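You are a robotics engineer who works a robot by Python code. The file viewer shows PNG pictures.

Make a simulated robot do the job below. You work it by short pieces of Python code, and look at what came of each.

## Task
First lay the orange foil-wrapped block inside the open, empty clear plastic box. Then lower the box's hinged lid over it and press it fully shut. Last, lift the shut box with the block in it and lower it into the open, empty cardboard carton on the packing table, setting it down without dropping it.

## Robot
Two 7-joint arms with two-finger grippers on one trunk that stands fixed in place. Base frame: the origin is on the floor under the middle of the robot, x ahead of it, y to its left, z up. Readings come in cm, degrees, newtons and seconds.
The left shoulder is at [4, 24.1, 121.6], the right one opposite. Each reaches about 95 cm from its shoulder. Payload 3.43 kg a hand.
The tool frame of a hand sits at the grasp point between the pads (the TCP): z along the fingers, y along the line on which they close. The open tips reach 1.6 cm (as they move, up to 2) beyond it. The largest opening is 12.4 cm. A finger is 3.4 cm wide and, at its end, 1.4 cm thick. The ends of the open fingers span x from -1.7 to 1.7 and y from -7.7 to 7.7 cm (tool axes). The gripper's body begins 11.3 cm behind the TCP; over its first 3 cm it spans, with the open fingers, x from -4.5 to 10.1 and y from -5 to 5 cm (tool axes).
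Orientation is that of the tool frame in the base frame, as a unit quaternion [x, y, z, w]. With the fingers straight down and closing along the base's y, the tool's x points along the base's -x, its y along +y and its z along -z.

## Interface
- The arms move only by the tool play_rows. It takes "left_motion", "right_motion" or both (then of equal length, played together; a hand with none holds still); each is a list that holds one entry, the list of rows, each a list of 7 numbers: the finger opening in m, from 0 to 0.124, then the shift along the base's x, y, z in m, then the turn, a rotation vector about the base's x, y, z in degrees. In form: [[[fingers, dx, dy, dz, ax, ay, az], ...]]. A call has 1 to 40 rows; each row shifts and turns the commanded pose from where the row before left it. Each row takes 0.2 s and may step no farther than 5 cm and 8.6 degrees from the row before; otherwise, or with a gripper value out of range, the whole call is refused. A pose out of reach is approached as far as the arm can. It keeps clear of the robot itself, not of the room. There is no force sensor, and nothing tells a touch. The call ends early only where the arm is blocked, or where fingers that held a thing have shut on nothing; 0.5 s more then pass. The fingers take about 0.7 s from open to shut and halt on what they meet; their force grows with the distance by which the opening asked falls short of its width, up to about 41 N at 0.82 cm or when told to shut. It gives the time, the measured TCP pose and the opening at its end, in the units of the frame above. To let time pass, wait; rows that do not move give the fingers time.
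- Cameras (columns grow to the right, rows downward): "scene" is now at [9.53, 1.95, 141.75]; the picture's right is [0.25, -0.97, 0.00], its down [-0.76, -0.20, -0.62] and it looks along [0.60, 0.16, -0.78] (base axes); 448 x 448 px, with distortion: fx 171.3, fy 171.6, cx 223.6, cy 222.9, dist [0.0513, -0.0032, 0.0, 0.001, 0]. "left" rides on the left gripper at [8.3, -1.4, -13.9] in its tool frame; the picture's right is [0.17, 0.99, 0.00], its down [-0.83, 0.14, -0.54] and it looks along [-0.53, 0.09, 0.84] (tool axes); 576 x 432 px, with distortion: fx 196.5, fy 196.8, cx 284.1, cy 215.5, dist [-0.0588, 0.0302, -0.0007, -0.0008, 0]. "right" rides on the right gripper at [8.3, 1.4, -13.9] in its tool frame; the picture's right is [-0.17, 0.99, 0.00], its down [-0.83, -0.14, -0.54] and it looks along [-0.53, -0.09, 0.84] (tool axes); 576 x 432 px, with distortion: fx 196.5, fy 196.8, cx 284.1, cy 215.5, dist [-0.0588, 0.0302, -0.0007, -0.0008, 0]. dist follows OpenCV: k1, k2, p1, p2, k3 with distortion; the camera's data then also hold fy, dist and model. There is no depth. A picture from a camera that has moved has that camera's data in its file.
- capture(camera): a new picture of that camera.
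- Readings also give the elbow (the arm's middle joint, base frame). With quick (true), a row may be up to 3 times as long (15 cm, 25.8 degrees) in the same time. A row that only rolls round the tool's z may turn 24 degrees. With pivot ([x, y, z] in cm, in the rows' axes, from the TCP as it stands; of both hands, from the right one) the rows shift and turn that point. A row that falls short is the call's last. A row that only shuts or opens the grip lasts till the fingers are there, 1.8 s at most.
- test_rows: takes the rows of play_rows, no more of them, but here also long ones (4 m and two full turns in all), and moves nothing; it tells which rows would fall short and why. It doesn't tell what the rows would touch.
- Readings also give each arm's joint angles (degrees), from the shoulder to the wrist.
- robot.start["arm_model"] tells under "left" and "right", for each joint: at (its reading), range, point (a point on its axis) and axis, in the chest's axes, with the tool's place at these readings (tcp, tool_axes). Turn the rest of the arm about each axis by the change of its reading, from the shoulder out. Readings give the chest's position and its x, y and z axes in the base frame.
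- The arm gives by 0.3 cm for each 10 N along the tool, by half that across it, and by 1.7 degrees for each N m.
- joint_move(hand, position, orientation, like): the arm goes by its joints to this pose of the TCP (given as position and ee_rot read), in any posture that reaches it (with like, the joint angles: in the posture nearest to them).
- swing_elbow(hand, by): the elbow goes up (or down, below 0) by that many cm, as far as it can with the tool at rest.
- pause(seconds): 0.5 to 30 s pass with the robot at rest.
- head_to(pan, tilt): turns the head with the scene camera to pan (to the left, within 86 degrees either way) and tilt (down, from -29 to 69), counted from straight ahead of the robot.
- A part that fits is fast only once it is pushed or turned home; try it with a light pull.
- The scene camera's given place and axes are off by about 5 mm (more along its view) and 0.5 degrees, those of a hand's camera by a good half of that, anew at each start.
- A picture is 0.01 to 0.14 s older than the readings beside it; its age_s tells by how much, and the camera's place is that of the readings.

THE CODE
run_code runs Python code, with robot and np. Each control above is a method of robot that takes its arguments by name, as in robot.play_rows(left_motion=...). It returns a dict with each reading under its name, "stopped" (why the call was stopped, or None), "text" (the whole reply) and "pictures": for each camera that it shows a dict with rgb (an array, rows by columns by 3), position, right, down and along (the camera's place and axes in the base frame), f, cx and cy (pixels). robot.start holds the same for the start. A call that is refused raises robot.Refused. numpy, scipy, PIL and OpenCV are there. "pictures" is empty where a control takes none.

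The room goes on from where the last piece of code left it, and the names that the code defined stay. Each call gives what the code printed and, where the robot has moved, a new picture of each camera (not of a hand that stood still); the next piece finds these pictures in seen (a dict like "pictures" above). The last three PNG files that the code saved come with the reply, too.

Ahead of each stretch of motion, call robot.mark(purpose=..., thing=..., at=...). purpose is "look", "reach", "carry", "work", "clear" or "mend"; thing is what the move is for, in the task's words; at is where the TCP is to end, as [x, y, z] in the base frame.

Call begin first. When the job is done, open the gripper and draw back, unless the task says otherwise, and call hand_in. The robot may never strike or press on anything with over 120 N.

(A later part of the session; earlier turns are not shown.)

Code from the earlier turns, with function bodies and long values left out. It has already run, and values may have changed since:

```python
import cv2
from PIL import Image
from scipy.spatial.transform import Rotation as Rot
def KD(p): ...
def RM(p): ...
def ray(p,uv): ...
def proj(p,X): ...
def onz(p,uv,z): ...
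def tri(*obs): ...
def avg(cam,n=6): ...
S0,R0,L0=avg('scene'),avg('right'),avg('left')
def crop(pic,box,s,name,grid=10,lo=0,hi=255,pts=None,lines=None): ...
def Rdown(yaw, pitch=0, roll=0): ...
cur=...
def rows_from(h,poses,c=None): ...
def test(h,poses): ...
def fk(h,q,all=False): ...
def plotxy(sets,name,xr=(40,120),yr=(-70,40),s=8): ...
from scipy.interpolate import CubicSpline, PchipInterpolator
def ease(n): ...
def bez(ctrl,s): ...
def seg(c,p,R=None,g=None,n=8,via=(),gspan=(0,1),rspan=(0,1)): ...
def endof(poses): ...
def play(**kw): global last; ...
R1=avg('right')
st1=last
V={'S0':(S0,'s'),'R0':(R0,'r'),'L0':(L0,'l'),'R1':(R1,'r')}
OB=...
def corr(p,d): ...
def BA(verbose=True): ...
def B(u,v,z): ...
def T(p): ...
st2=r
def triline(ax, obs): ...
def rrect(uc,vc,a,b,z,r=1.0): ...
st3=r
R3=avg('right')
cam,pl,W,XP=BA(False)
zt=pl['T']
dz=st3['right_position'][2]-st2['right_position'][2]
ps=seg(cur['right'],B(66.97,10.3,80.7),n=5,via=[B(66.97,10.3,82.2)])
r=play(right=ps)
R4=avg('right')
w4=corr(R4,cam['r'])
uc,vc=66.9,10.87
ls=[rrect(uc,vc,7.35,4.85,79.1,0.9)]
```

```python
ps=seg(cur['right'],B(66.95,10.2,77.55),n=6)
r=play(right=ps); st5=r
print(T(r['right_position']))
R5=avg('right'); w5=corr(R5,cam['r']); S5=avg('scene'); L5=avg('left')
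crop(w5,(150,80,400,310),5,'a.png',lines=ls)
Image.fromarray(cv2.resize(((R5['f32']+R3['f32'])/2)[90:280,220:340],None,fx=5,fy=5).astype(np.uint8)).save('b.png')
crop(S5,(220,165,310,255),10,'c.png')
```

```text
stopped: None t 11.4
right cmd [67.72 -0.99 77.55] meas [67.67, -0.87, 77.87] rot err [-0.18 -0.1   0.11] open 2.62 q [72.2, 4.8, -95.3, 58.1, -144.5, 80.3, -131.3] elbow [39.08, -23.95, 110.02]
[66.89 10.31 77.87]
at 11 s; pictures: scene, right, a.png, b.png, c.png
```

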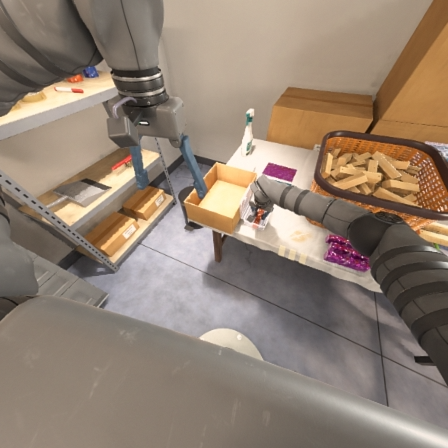

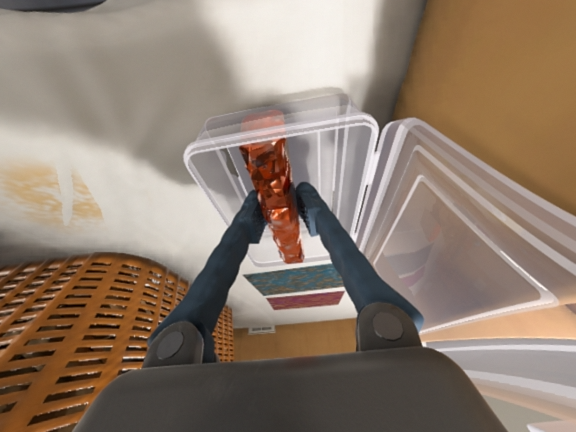

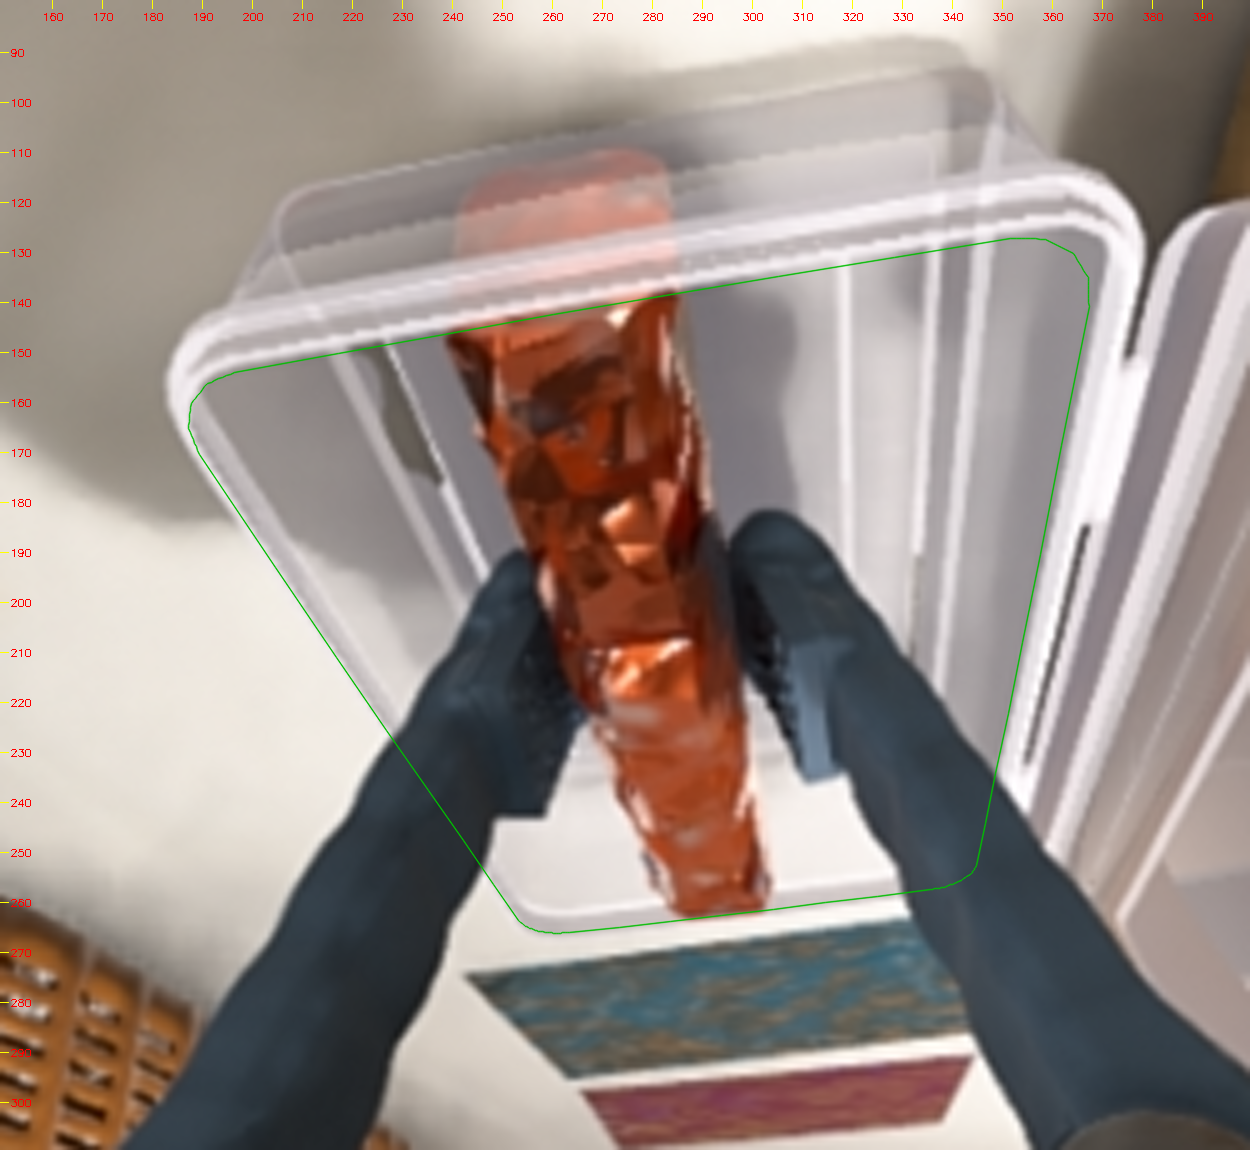

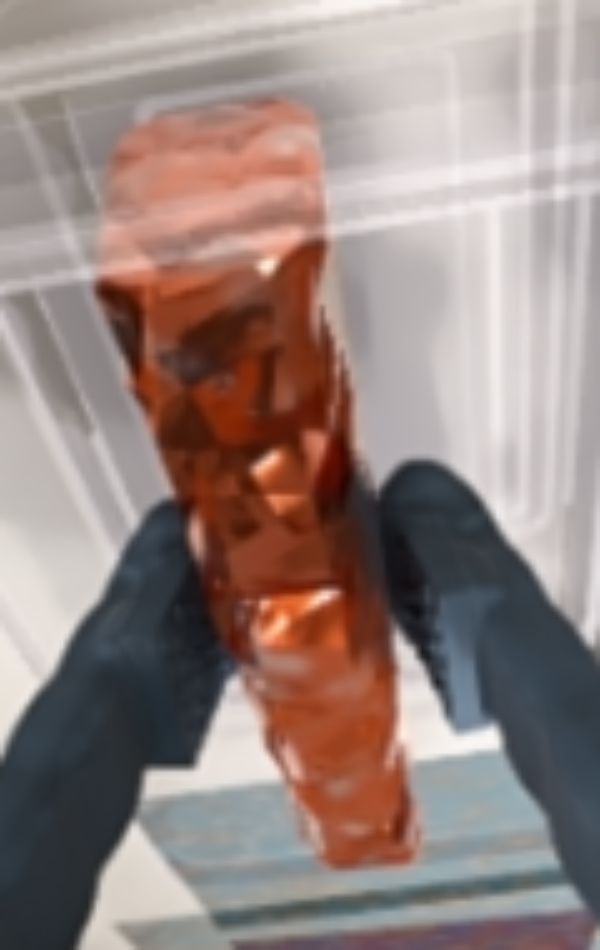

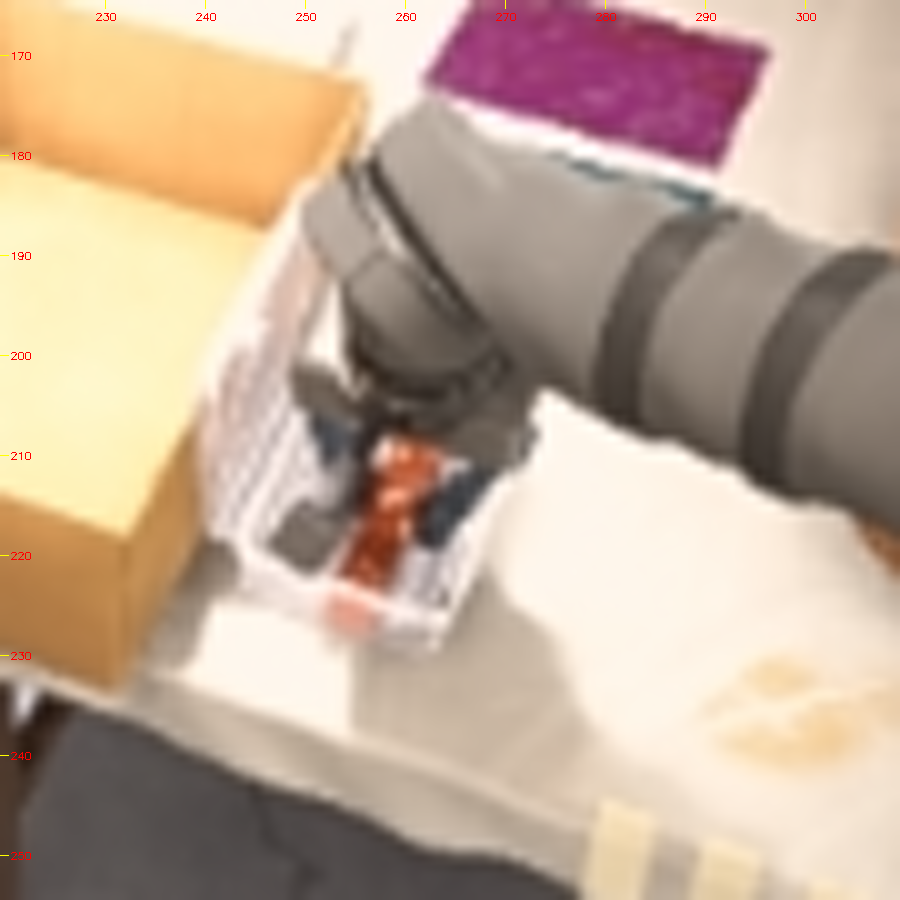

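```python
def toolcam(p,st,h):
    Rt=Rot.from_quat(st[h+'_ee_rot']).as_matrix(); q=dict(p)
    q['position']=(p['position']-np.array(st[h+'_position']))@Rt
    for k in('right','down','along'): q[k]=p[k]@Rt
    return q
def onax(p,uv,ax,val):
    o,d=ray(p,uv); return (o+d*(val-o[ax])/d[ax]).round(2)
t5=toolcam(w5,st5,'right'); t0=toolcam(corr(R0,cam['r']),robot.start,'right'); t1=toolcam(corr(R1,cam['r']),st1,'right')
print(t5['position'],t0['position'],t1['position'])
for w in(1.3,1.5,1.7):
    print(w,'2.6',onax(t5,(307,208),0,w),onax(t5,(310.5,236),0,-w),'6.1',onax(t1,(325,204),0,w),onax(t1,(327,232.5),0,-w),'12.4',onax(t0,(359,202),0,w),onax(t0,(357.5,230.5),0,-w))
print('pivot',[onax(t0,(388,327),0,w) for w in(1,1.5,2)],[onax(t0,(169,345),0,w) for w in(1,1.5,2)])
crop(R0,(340,165,410,245),12,'a.png',hi=140,grid=5)
crop(R0,(170,190,240,270),12,'b.png',hi=140,grid=5)
crop(L0,(335,185,405,265),12,'c.png',hi=170,grid=5)
print('lid top edge',triline(0,[('R1',(540,235)),('R3',(420,285)),('R3',(485,238))]))
```

```text
[  8.42851913   1.48556273 -13.85238947] [  8.49902983   1.4522107  -13.90730077] [  8.49482043   1.30634933 -13.83344558]
1.3 2.6 [ 1.3   1.97 -2.01] [-1.3   1.99 -1.92] 6.1 [ 1.3   3.07 -1.78] [-1.3   3.1  -1.74] 12.4 [ 1.3   5.52 -2.05] [-1.3   5.56 -1.9 ]
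1.5 2.6 [ 1.5   1.96 -2.35] [-1.5   2.   -1.67] 6.1 [ 1.5   3.02 -2.11] [-1.5   3.14 -1.49] 12.4 [ 1.5   5.41 -2.38] [-1.5   5.65 -1.66]
1.7 2.6 [ 1.7   1.94 -2.68] [-1.7   2.01 -1.42] 6.1 [ 1.7   2.97 -2.45] [-1.7   3.17 -1.24] 12.4 [ 1.7   5.3  -2.71] [-1.7   5.73 -1.41]
pivot [array([  1.  ,   3.97, -10.29]), array([  1.5 ,   3.8 , -10.54]), array([  2.  ,   3.63, -10.78])] [array([  1.  ,  -4.36, -10.28]), array([  1.5 ,  -3.97, -10.52]), array([  2.  ,  -3.58, -10.77])]
lid top edge (array([19.52, 88.92]), array([-0.01, -0.04,  0.04]))
at 11 s; pictures: a.png, b.png, c.png
```

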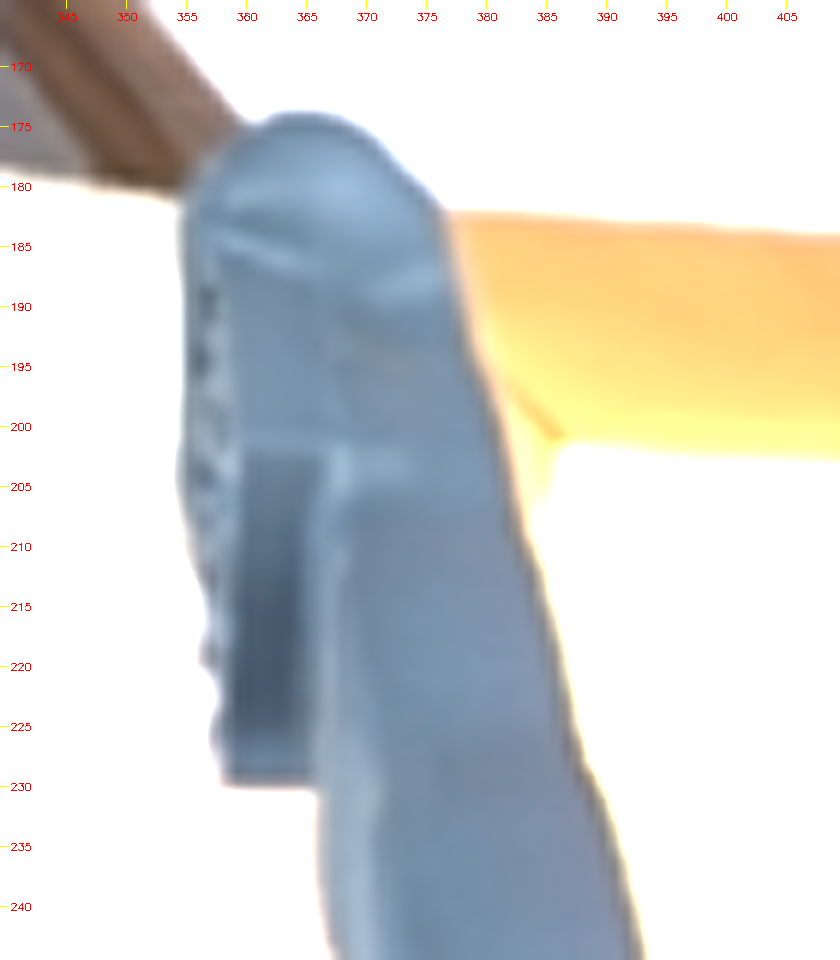

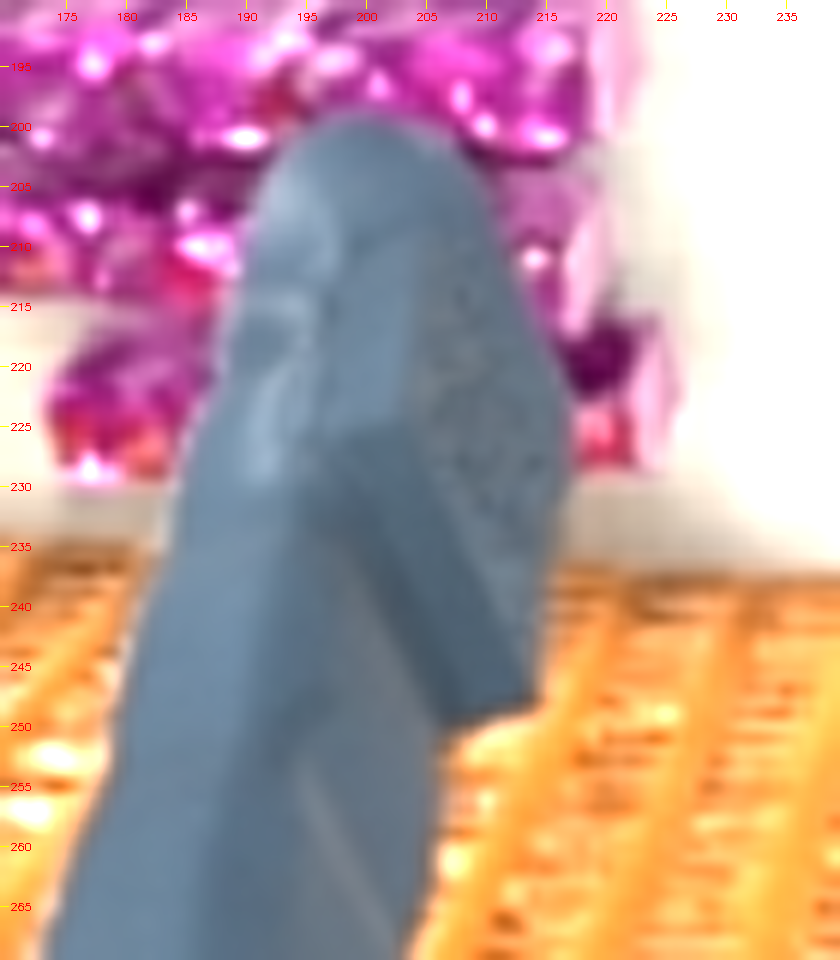

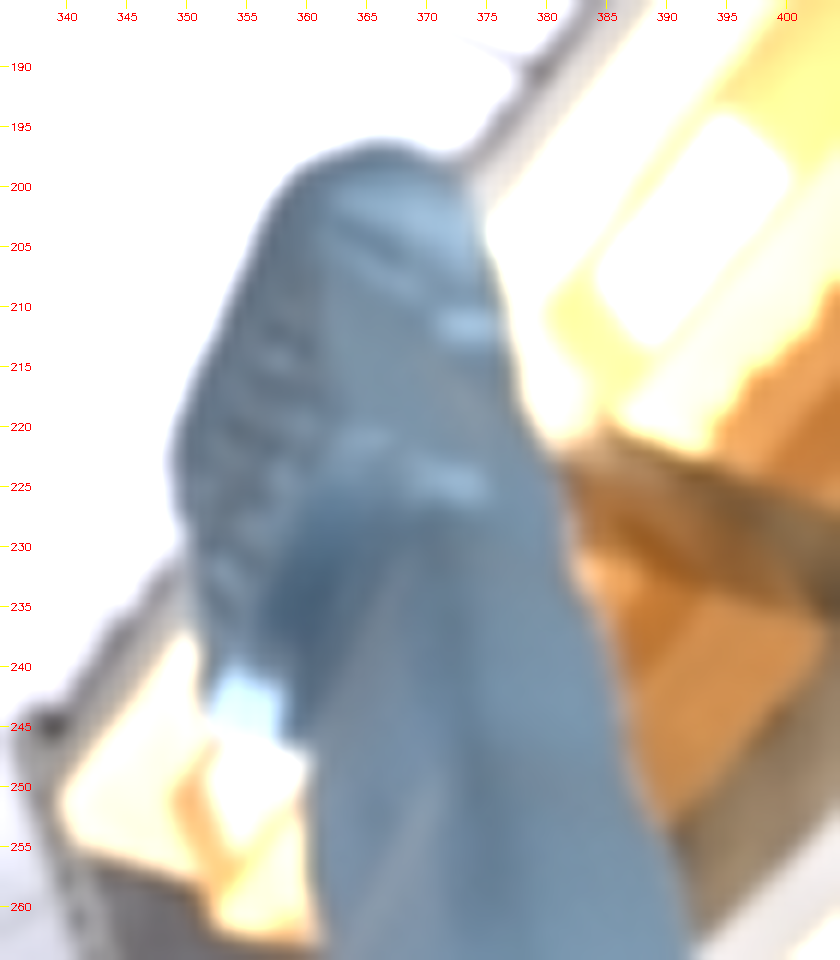

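```python
RL=Rdown(-9.5,12)
rp=np.array([55,-19,86.]); RR=Rdown(-3,20)
c0=cur['right']
pr=[(c0['p'],c0['R'],4.4)]
pr+=seg(endof(pr),rp,RR,n=14,via=[B(66.3,10.1,87),B(64,8,88)])
lp=B(66.9,22.3,92.0)
pl_=seg(cur['left'],lp,RL,0.0,n=18,via=[B(62,25,108)],gspan=(0.05,0.8))
for x in pr: print(T(x[0]),end=' ')
print(np.linalg.norm(np.array(rows_from('left',pl_))[:,1:4],axis=1).max(),np.linalg.norm(np.array(rows_from('right',pr))[:,1:4],axis=1).max())
n=len(pl_); pr2=pr+[pr[-1]]*(n-len(pr))
print(robot.test_rows(left_motion=[rows_from('left',pl_)],right_motion=[rows_from('right',pr2)])['text'])
more=[(B(*x),RL,0) for x in[(66.9,22,89.3),(66.9,12,87.7),(66.9,7.2,81),(66.9,10.9,84),(66.9,10.9,78.5),(66.9,10.9,94),(68,30.8,94),(68,30.8,79),(64,30.8,98)]]
print(robot.test_rows(left_motion=[rows_from('left',pl_+more)],right_motion=[rows_from('right',pr2+[pr[-1]]*len(more))])['text'])
def camat(h,p,R,base):
    t=toolcam(base,robot.start,h); q=dict(t); M=R.as_matrix(); q['position']=p+M@t['position']
    for k in('right','down','along'): q[k]=M@t[k]
    return q
q=camat('right',rp,RR,R0); q['f32']=R1['f32']
crop(q,(0,0,576,432),1.5,'a.png',grid=0,lines=[rrect(uc,vc,7.8,5.25,z) for z in(75,80.2)])
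```

```text
[66.95 10.2  77.55] [66.92 10.2  77.9 ] [66.84 10.17 78.89] [66.67 10.08 80.35] [66.39  9.84 82.02] [65.94  9.33 83.67] [65.29  8.38 85.06] [64.4   6.85 86.07] [63.3   4.68 86.65] [62.02  1.9  86.85] [60.68 -1.25 86.77] [59.4  -4.42 86.54] [58.33 -7.15 86.27] [57.63 -9.   86.07] [57.38 -9.66 86.  ] 0.040100160975439746 0.03430445822464587
every row is in reach
left hand would fall short: row 25, 26 (row 25: joint 7 at its end (1 is at the shoulder); short by 1.2 cm and 0.0 degrees; another posture of the arm reaches the last pose)
at 11 s; pictures: scene, a.png
```

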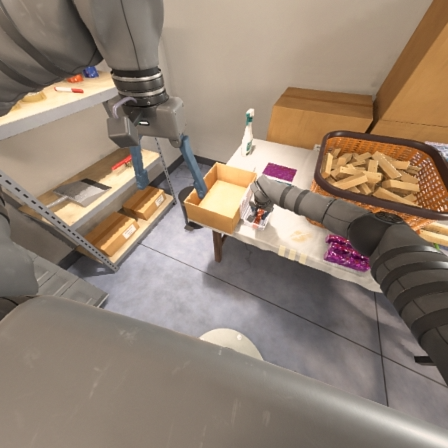

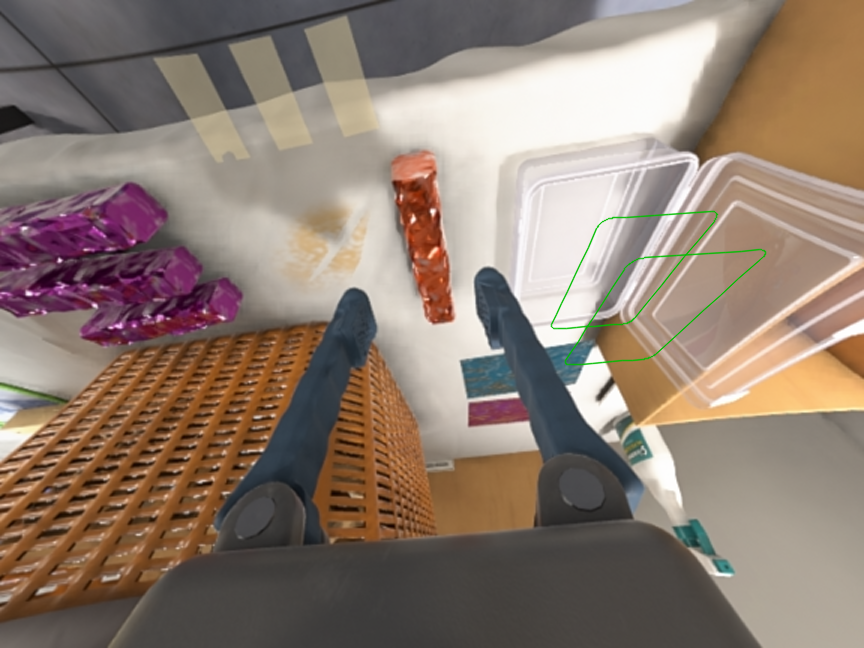

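```python
robot.mark(purpose='clear',thing='orange foil-wrapped block',at=rp.tolist())
r=play(right=pr[:1])
robot.mark(purpose='reach',thing="the box's hinged lid",at=lp.tolist())
r=play(left=pl_,right=pr[1:]); st6=r
R6=avg('right'); L6=avg('left'); S6=avg('scene')
crop(corr(R6,cam['r']),(340,110,576,320),5,'a.png')
crop(corr(L6,cam['l']),(120,80,400,320),4,'b.png',lines=ls)
crop(S6,(200,150,300,250),9,'c.png')
```

```text
stopped: None t 12.1
right cmd [67.72 -0.99 77.55] meas [67.7, -0.93, 77.74] rot err [-0.07 -0.11  0.13] open 4.43 q [71.9, 4.8, -95.3, 57.9, -144.5, 79.9, -131.2] elbow [38.53, -24.24, 109.88]
stopped: None t 16.2
left cmd [69.66 10.95 92.  ] meas [69.64, 10.95, 92.02] rot err [ 0.21  0.12 -0.06] open 0.02 q [84.0, 19.7, -88.5, 65.8, -130.0, 93.0, -170.2] elbow [39.4, 33.74, 117.98]
right cmd [ 55. -19.  86.] meas [54.89, -18.98, 85.8] rot err [-0.08  0.19  0.19] open 4.43 q [80.5, 44.3, -99.0, 110.9, -146.9, 86.1, -128.8] elbow [31.63, -47.45, 116.43]
at 16 s; pictures: scene, right, left, a.png, b.png, c.png
```

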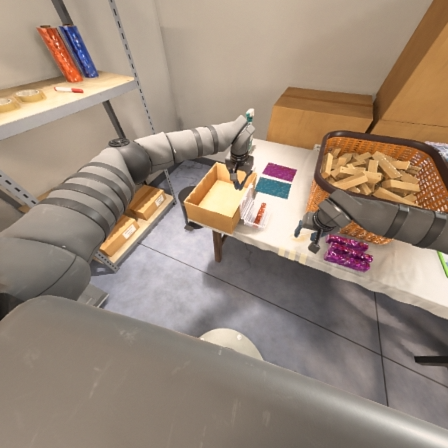

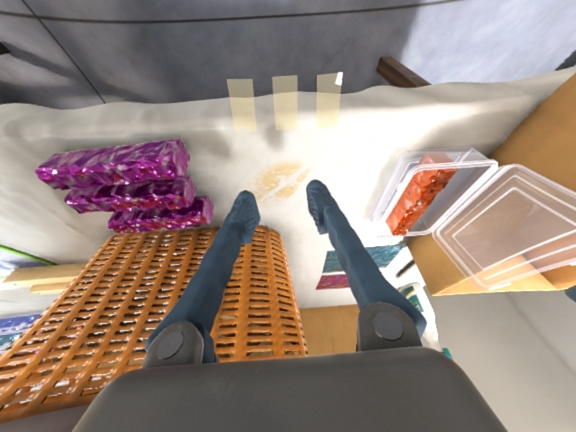

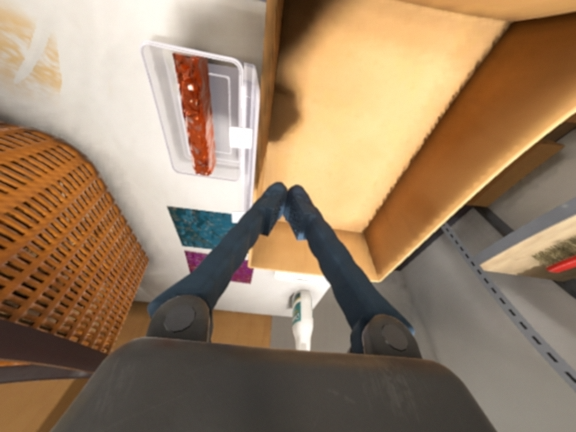

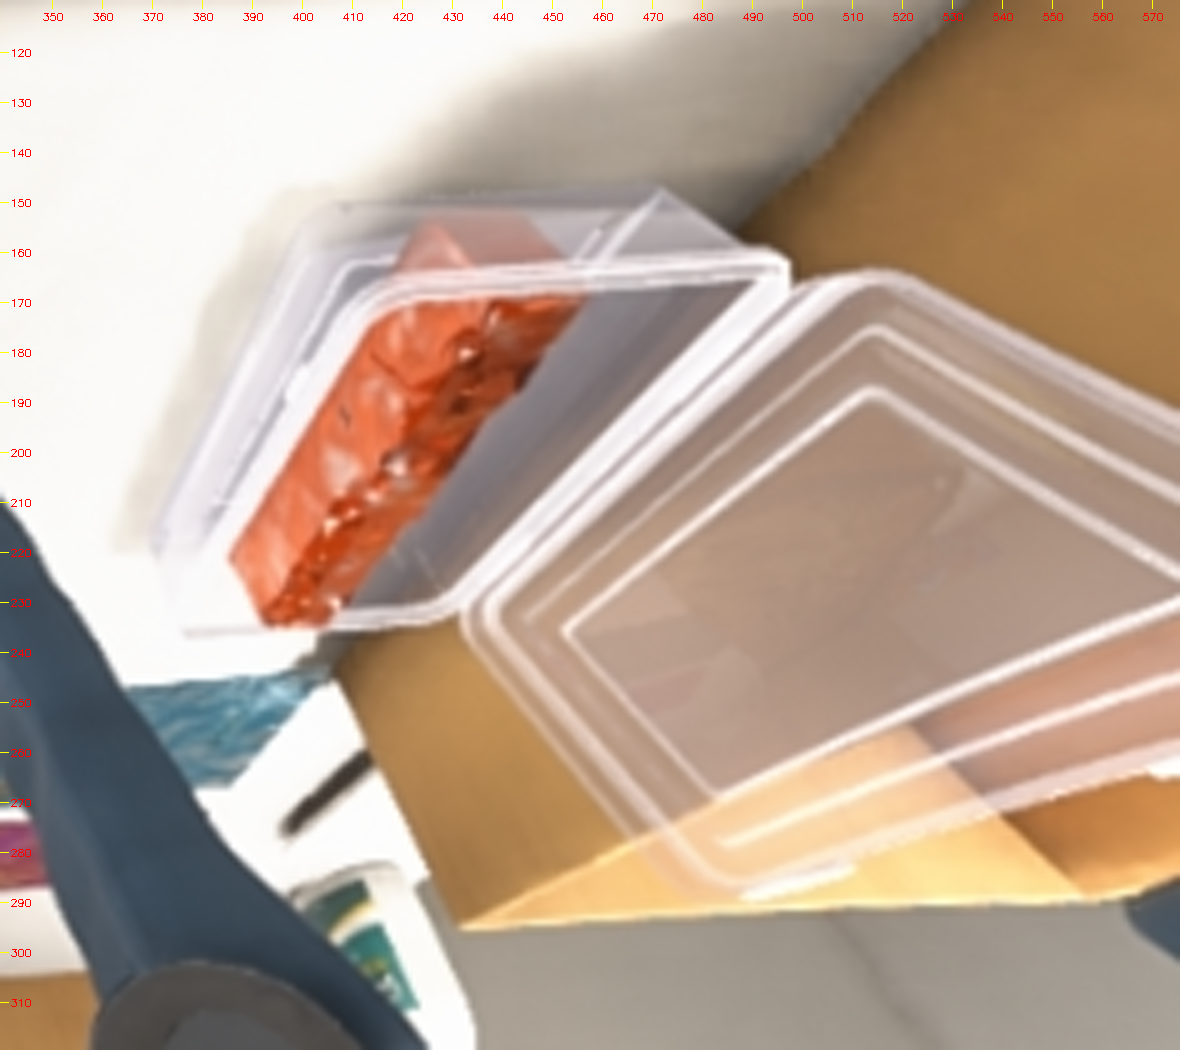

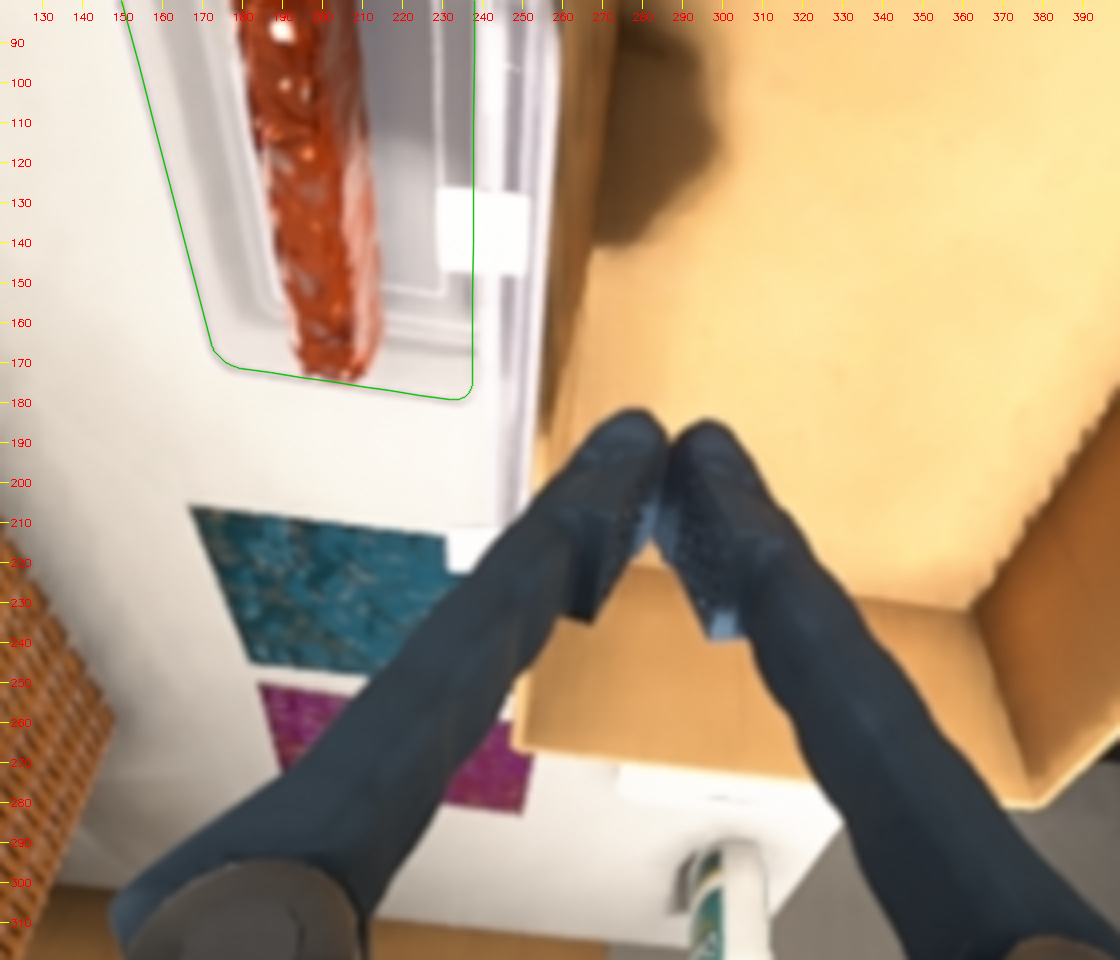

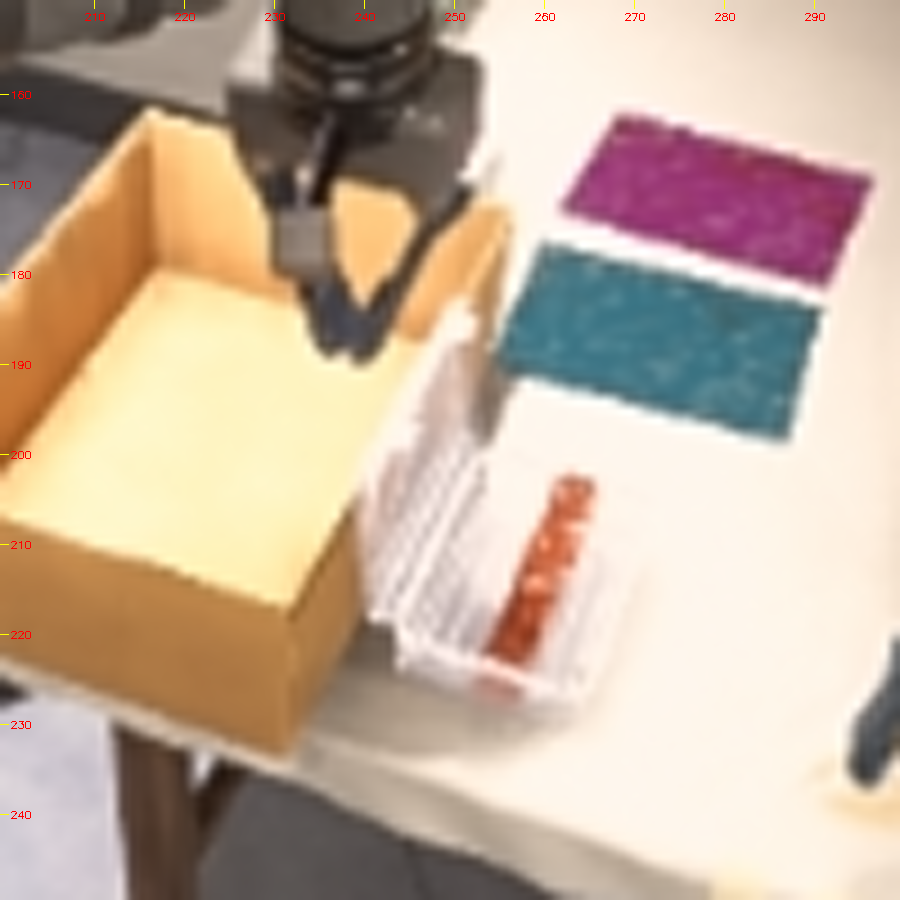

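```python
V['L6']=(L6,'l'); V['R6']=(R6,'r')
for n,uv in dict(tealNR=(166.3,205.7),tealFR=(181.7,245),purNR=(183.7,250),purFL=(250.3,283),cFR=(247.3,267),cFL=(379.5,282),botFL=(230.3,152.8)).items(): OB[n][1]['L6']=uv
for n,uv in dict(lidA=(452.5,235.6),lidB=(513.5,187.3),lidD=(483,269),cFR=(431.3,295.6),tealFL=(385.5,266.7)).items(): OB[n][1]['R6']=uv
cam,pl,W,XP=BA(False); zt=pl['T']
for n in ('lidA','lidB','lidC','lidD','botFL','botNL','botNR','cNR','cFR','cFL','cNL'): print(n,T(XP[n]),{v:(proj(W[v],XP[n])[0]-uv).round(1).tolist() for v,uv in OB[n][1].items()})
print('lid top outer',triline(0,[('R1',(540,235)),('R3',(420,285)),('R6',(540,273)),('L6',(258,110)),('L6',(254.5,170))]))
print('latch tip near',T(tri((W['R3'],(447,247.5)),(W['L6'],(228.7,126)))[0]),'far',T(tri((W['R3'],(430,264)),(W['L6'],(230,147)))[0]),'root near',T(tri((W['R3'],(488,238.5)),(W['L6'],(251.5,128)))[0]))
tip=np.array([(22.3,90.35),(22.1,88.7),(21.2,87.8),(19.6,87.8),(17.8,87.95),(16.0,87.75),(13.8,87.15),(11.85,86.1),(10.2,84.7),(8.9,83.2),(7.9,81.6),(7.4,80.3)])
sarc=np.r_[0,np.cumsum(np.linalg.norm(np.diff(tip,axis=0),axis=1))]; cs=PchipInterpolator(sarc,tip); print(sarc)
def arc(s0,s1,n): return [(B(66.9,cs(s)[0],cs(s)[1]+1.65),RL,0.0) for s in s0+(s1-s0)*ease(n)]
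test('left',arc(0,sarc[-1],25))
```

```text
{'s': array([-0.022, -0.086, -0.208, -0.404, -0.089,  0.176, -0.001]), 'r': array([ 0.041, -0.06 , -0.139, -0.09 ,  0.287,  0.016,  0.003]), 'l': array([-0.194,  0.183,  0.012, -0.37 , -0.051, -0.21 ,  0.001])} {'T': np.float64(74.98971305211816), 'C': np.float64(87.02716342207167)} sd [0.24289486 0.26450231] cost 31.17741925261549
lidA [72.32 17.72 81.19] {'R0': [0.2, -0.8], 'R1': [-0.0, -0.2], 'R2': [-0.1, 0.1], 'R3': [0.1, 0.1], 'R6': [-0.0, 0.2]}
lidB [61.59 17.83 81.07] {'R1': [-0.2, -0.1], 'R3': [0.0, 0.2], 'R6': [0.3, -0.1]}
lidC [61.35 18.5  86.97] {'R1': [0.0, 0.6], 'R3': [-0.0, -0.3]}
lidD [72.34 18.75 86.92] {'R1': [0.3, -0.1], 'R3': [-0.1, -0.1], 'R6': [-0.2, 0.2]}
botFL [72.09 13.68 75.15] {'R1': [0.1, -0.1], 'R2': [-0.1, -0.0], 'L6': [-0.1, 0.1]}
botNL [61.73 13.73 75.04] {'R2': [-0.0, 0.1], 'R3': [0.0, -0.1]}
botNR [61.7   8.25 75.08] {'R2': [0.0, -0.3], 'R3': [-0.1, 0.4]}
cNR [52.09 18.93 87.02] {'S0': [-0.1, -0.0], 'L0': [-0.1, -0.0]}
cFR [85.77 18.89 86.95] {'S0': [0.6, -0.3], 'L0': [-0.5, 0.0], 'R0': [0.0, 0.4], 'R1': [-0.2, 0.4], 'R2': [0.4, -0.0], 'L6': [0.2, -0.6], 'R6': [-0.3, -0.3]}
cFL [85.85 42.67 87.11] {'S0': [-0.2, -0.0], 'L0': [0.3, 0.0], 'R0': [-0.3, -0.2], 'L6': [-0.0, 0.1]}
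cNL [52.25 42.73 87.03] {'S0': [0.0, -0.1], 'L0': [0.0, 0.0], 'R0': [-0.0, -0.1]}
lid top outer (array([19.16, 89.17]), array([-0.03, -0.03,  0.08, -0.01,  0.03]))
latch tip near [61.85 17.17 89.65] far [63.48 17.22 89.65] root near [61.81 18.78 89.47]
[ 0.          1.66207701  2.93486922  4.53486922  6.34110841  8.15218543
 10.43253628 12.64725974 14.81116824 16.79611157 18.6829078  20.07574662]
every row is in reach
at 16 s; pictures: scene
```

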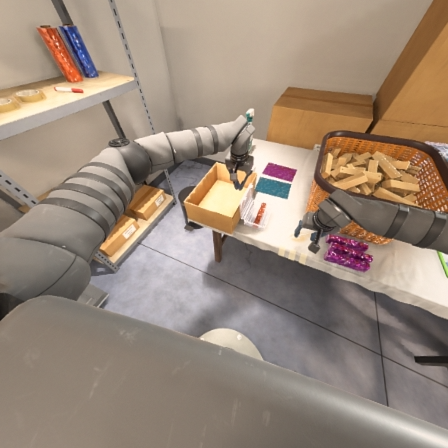

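```python
robot.mark(purpose='work',thing="the box's hinged lid",at=B(66.9,7.4,81.3).tolist())
r=play(left=arc(0,12.0,13)); st7=r
print(T(r['left_position']))
R7=avg('right',3); L7=avg('left',3); S7=avg('scene',3)
uc,vc=66.9,10.92
ls=[rrect(uc,vc,7.35,4.85,79.15,0.9)]
crop(corr(R7,cam['r']),(340,110,576,320),5,'a.png',lines=ls)
crop(corr(L7,cam['l']),(170,30,420,270),4,'b.png',lines=ls)
crop(S7,(200,150,300,250),9,'c.png')
```

```text
stopped: None t 19.3
left cmd [68.03  1.18 88.1 ] meas [68.1, 0.95, 88.18] rot err [ 0.21  0.12 -0.06] open 0.02 q [80.4, 7.6, -88.9, 59.1, -133.4, 91.2, -163.5] elbow [40.09, 26.09, 115.24]
[67.01 12.18 88.18]
at 19 s; pictures: scene, left, a.png, b.png, c.png
```

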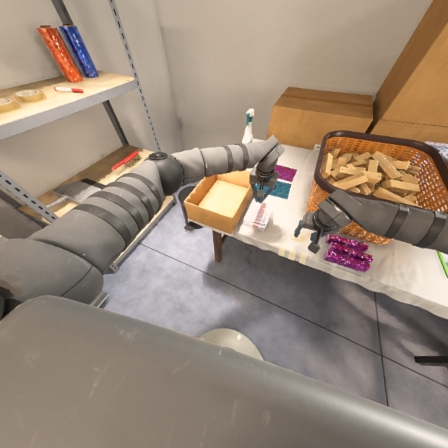

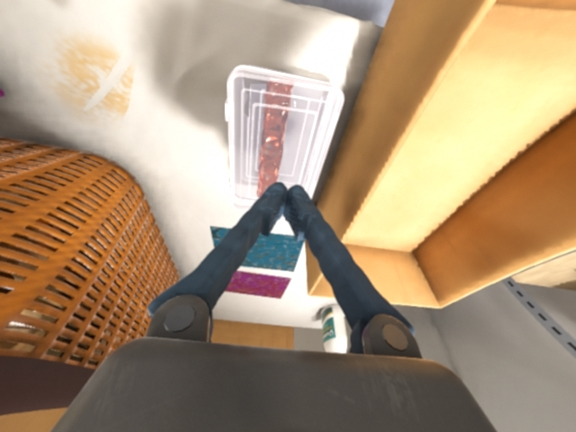

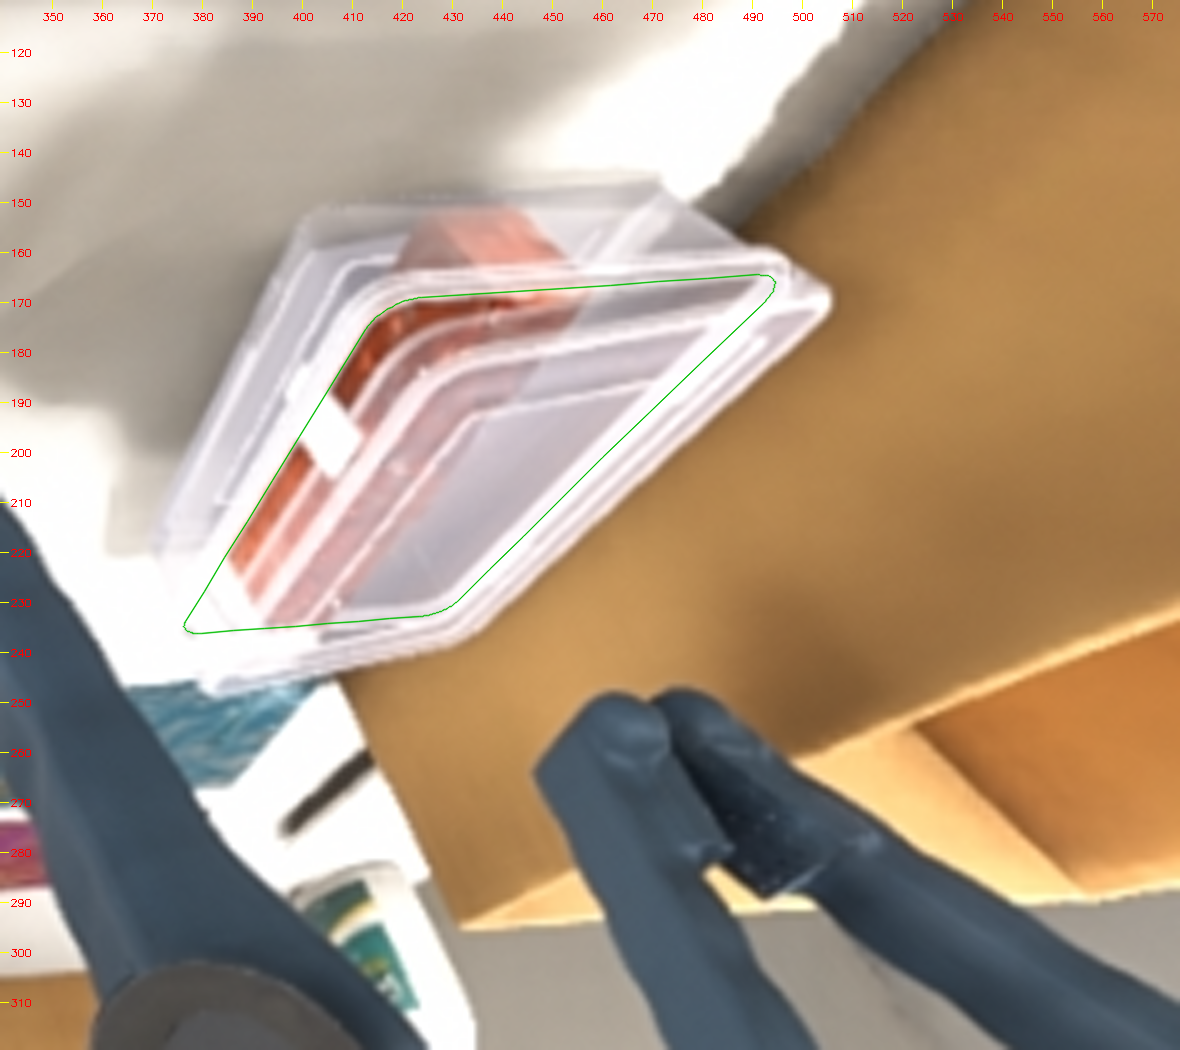

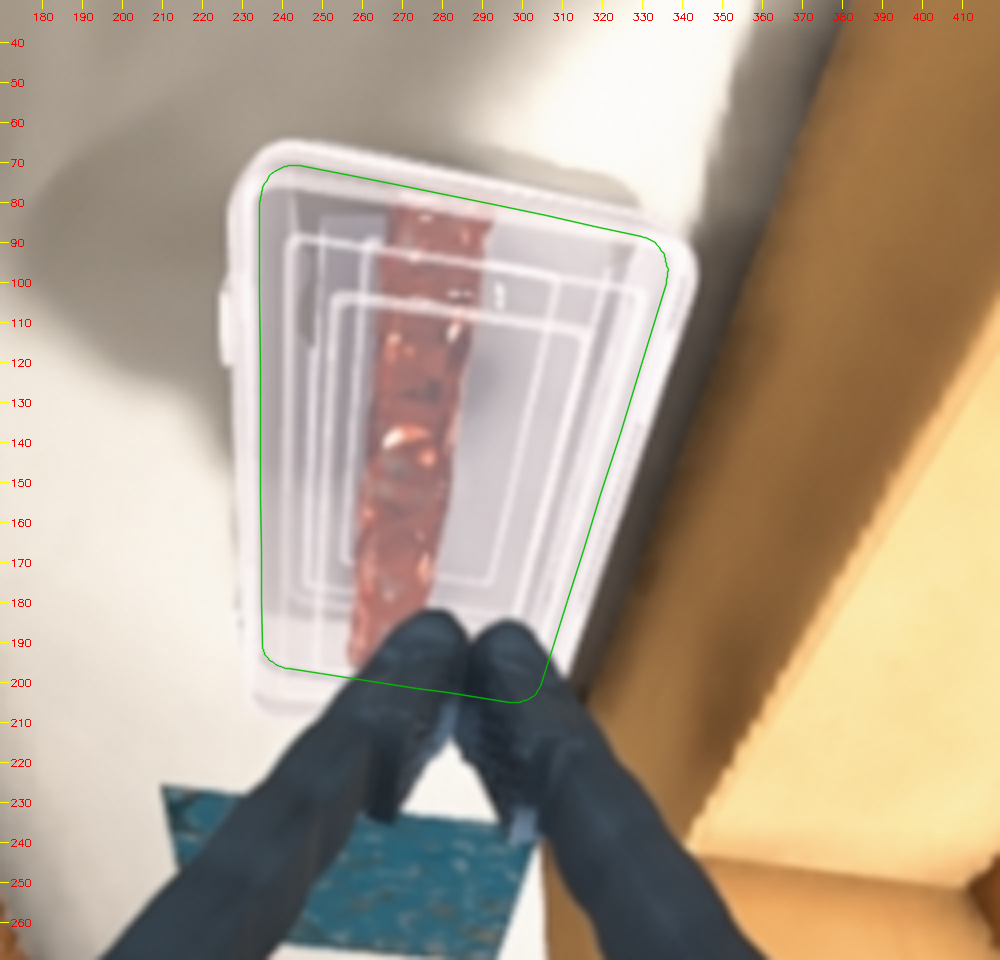

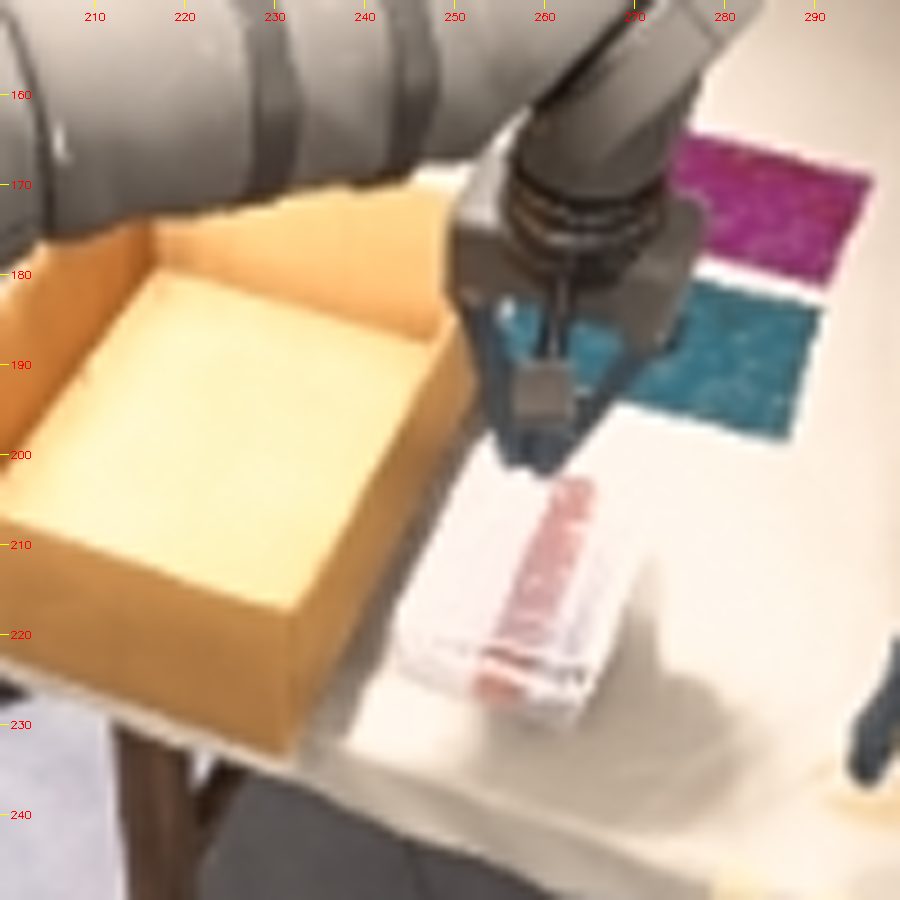

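```python
wl7=corr(L7,cam['l'])
print('lid C',T(tri((W['R6'],(434,192.5)),(wl7,(253.5,103.3)))[0]))
pz=B(66.9,7.4,81.3)
ps=seg(cur['left'],pz,n=10,via=[B(66.9,7.4,86.3),B(66.9,7.4,84),B(66.9,7.4,82.5)])
ps+=[ps[-1]]
robot.mark(purpose='work',thing="the box's hinged lid",at=pz.tolist())
r=play(left=ps); st8=r
print(T(r['left_position']))
R8=avg('right',3); L8=avg('left',3); S8=avg('scene',3)
crop(corr(R8,cam['r']),(355,135,520,260),7,'a.png')
crop(corr(L8,cam['l']),(190,60,460,290),4,'b.png',lines=ls)
crop(S8,(220,170,300,250),10,'c.png')
```

```text
lid C [61.46  8.23 81.18]
stopped: None t 21.6
left cmd [67.2  -3.74 81.3 ] meas [67.15, -3.85, 81.96] rot err [ 0.11  0.12 -0.18] open 0.02 q [75.1, -0.9, -90.5, 49.0, -134.1, 84.8, -161.1] elbow [39.28, 20.25, 112.07]
[66.86  7.29 81.96]
at 22 s; pictures: scene, left, a.png, b.png, c.png
```

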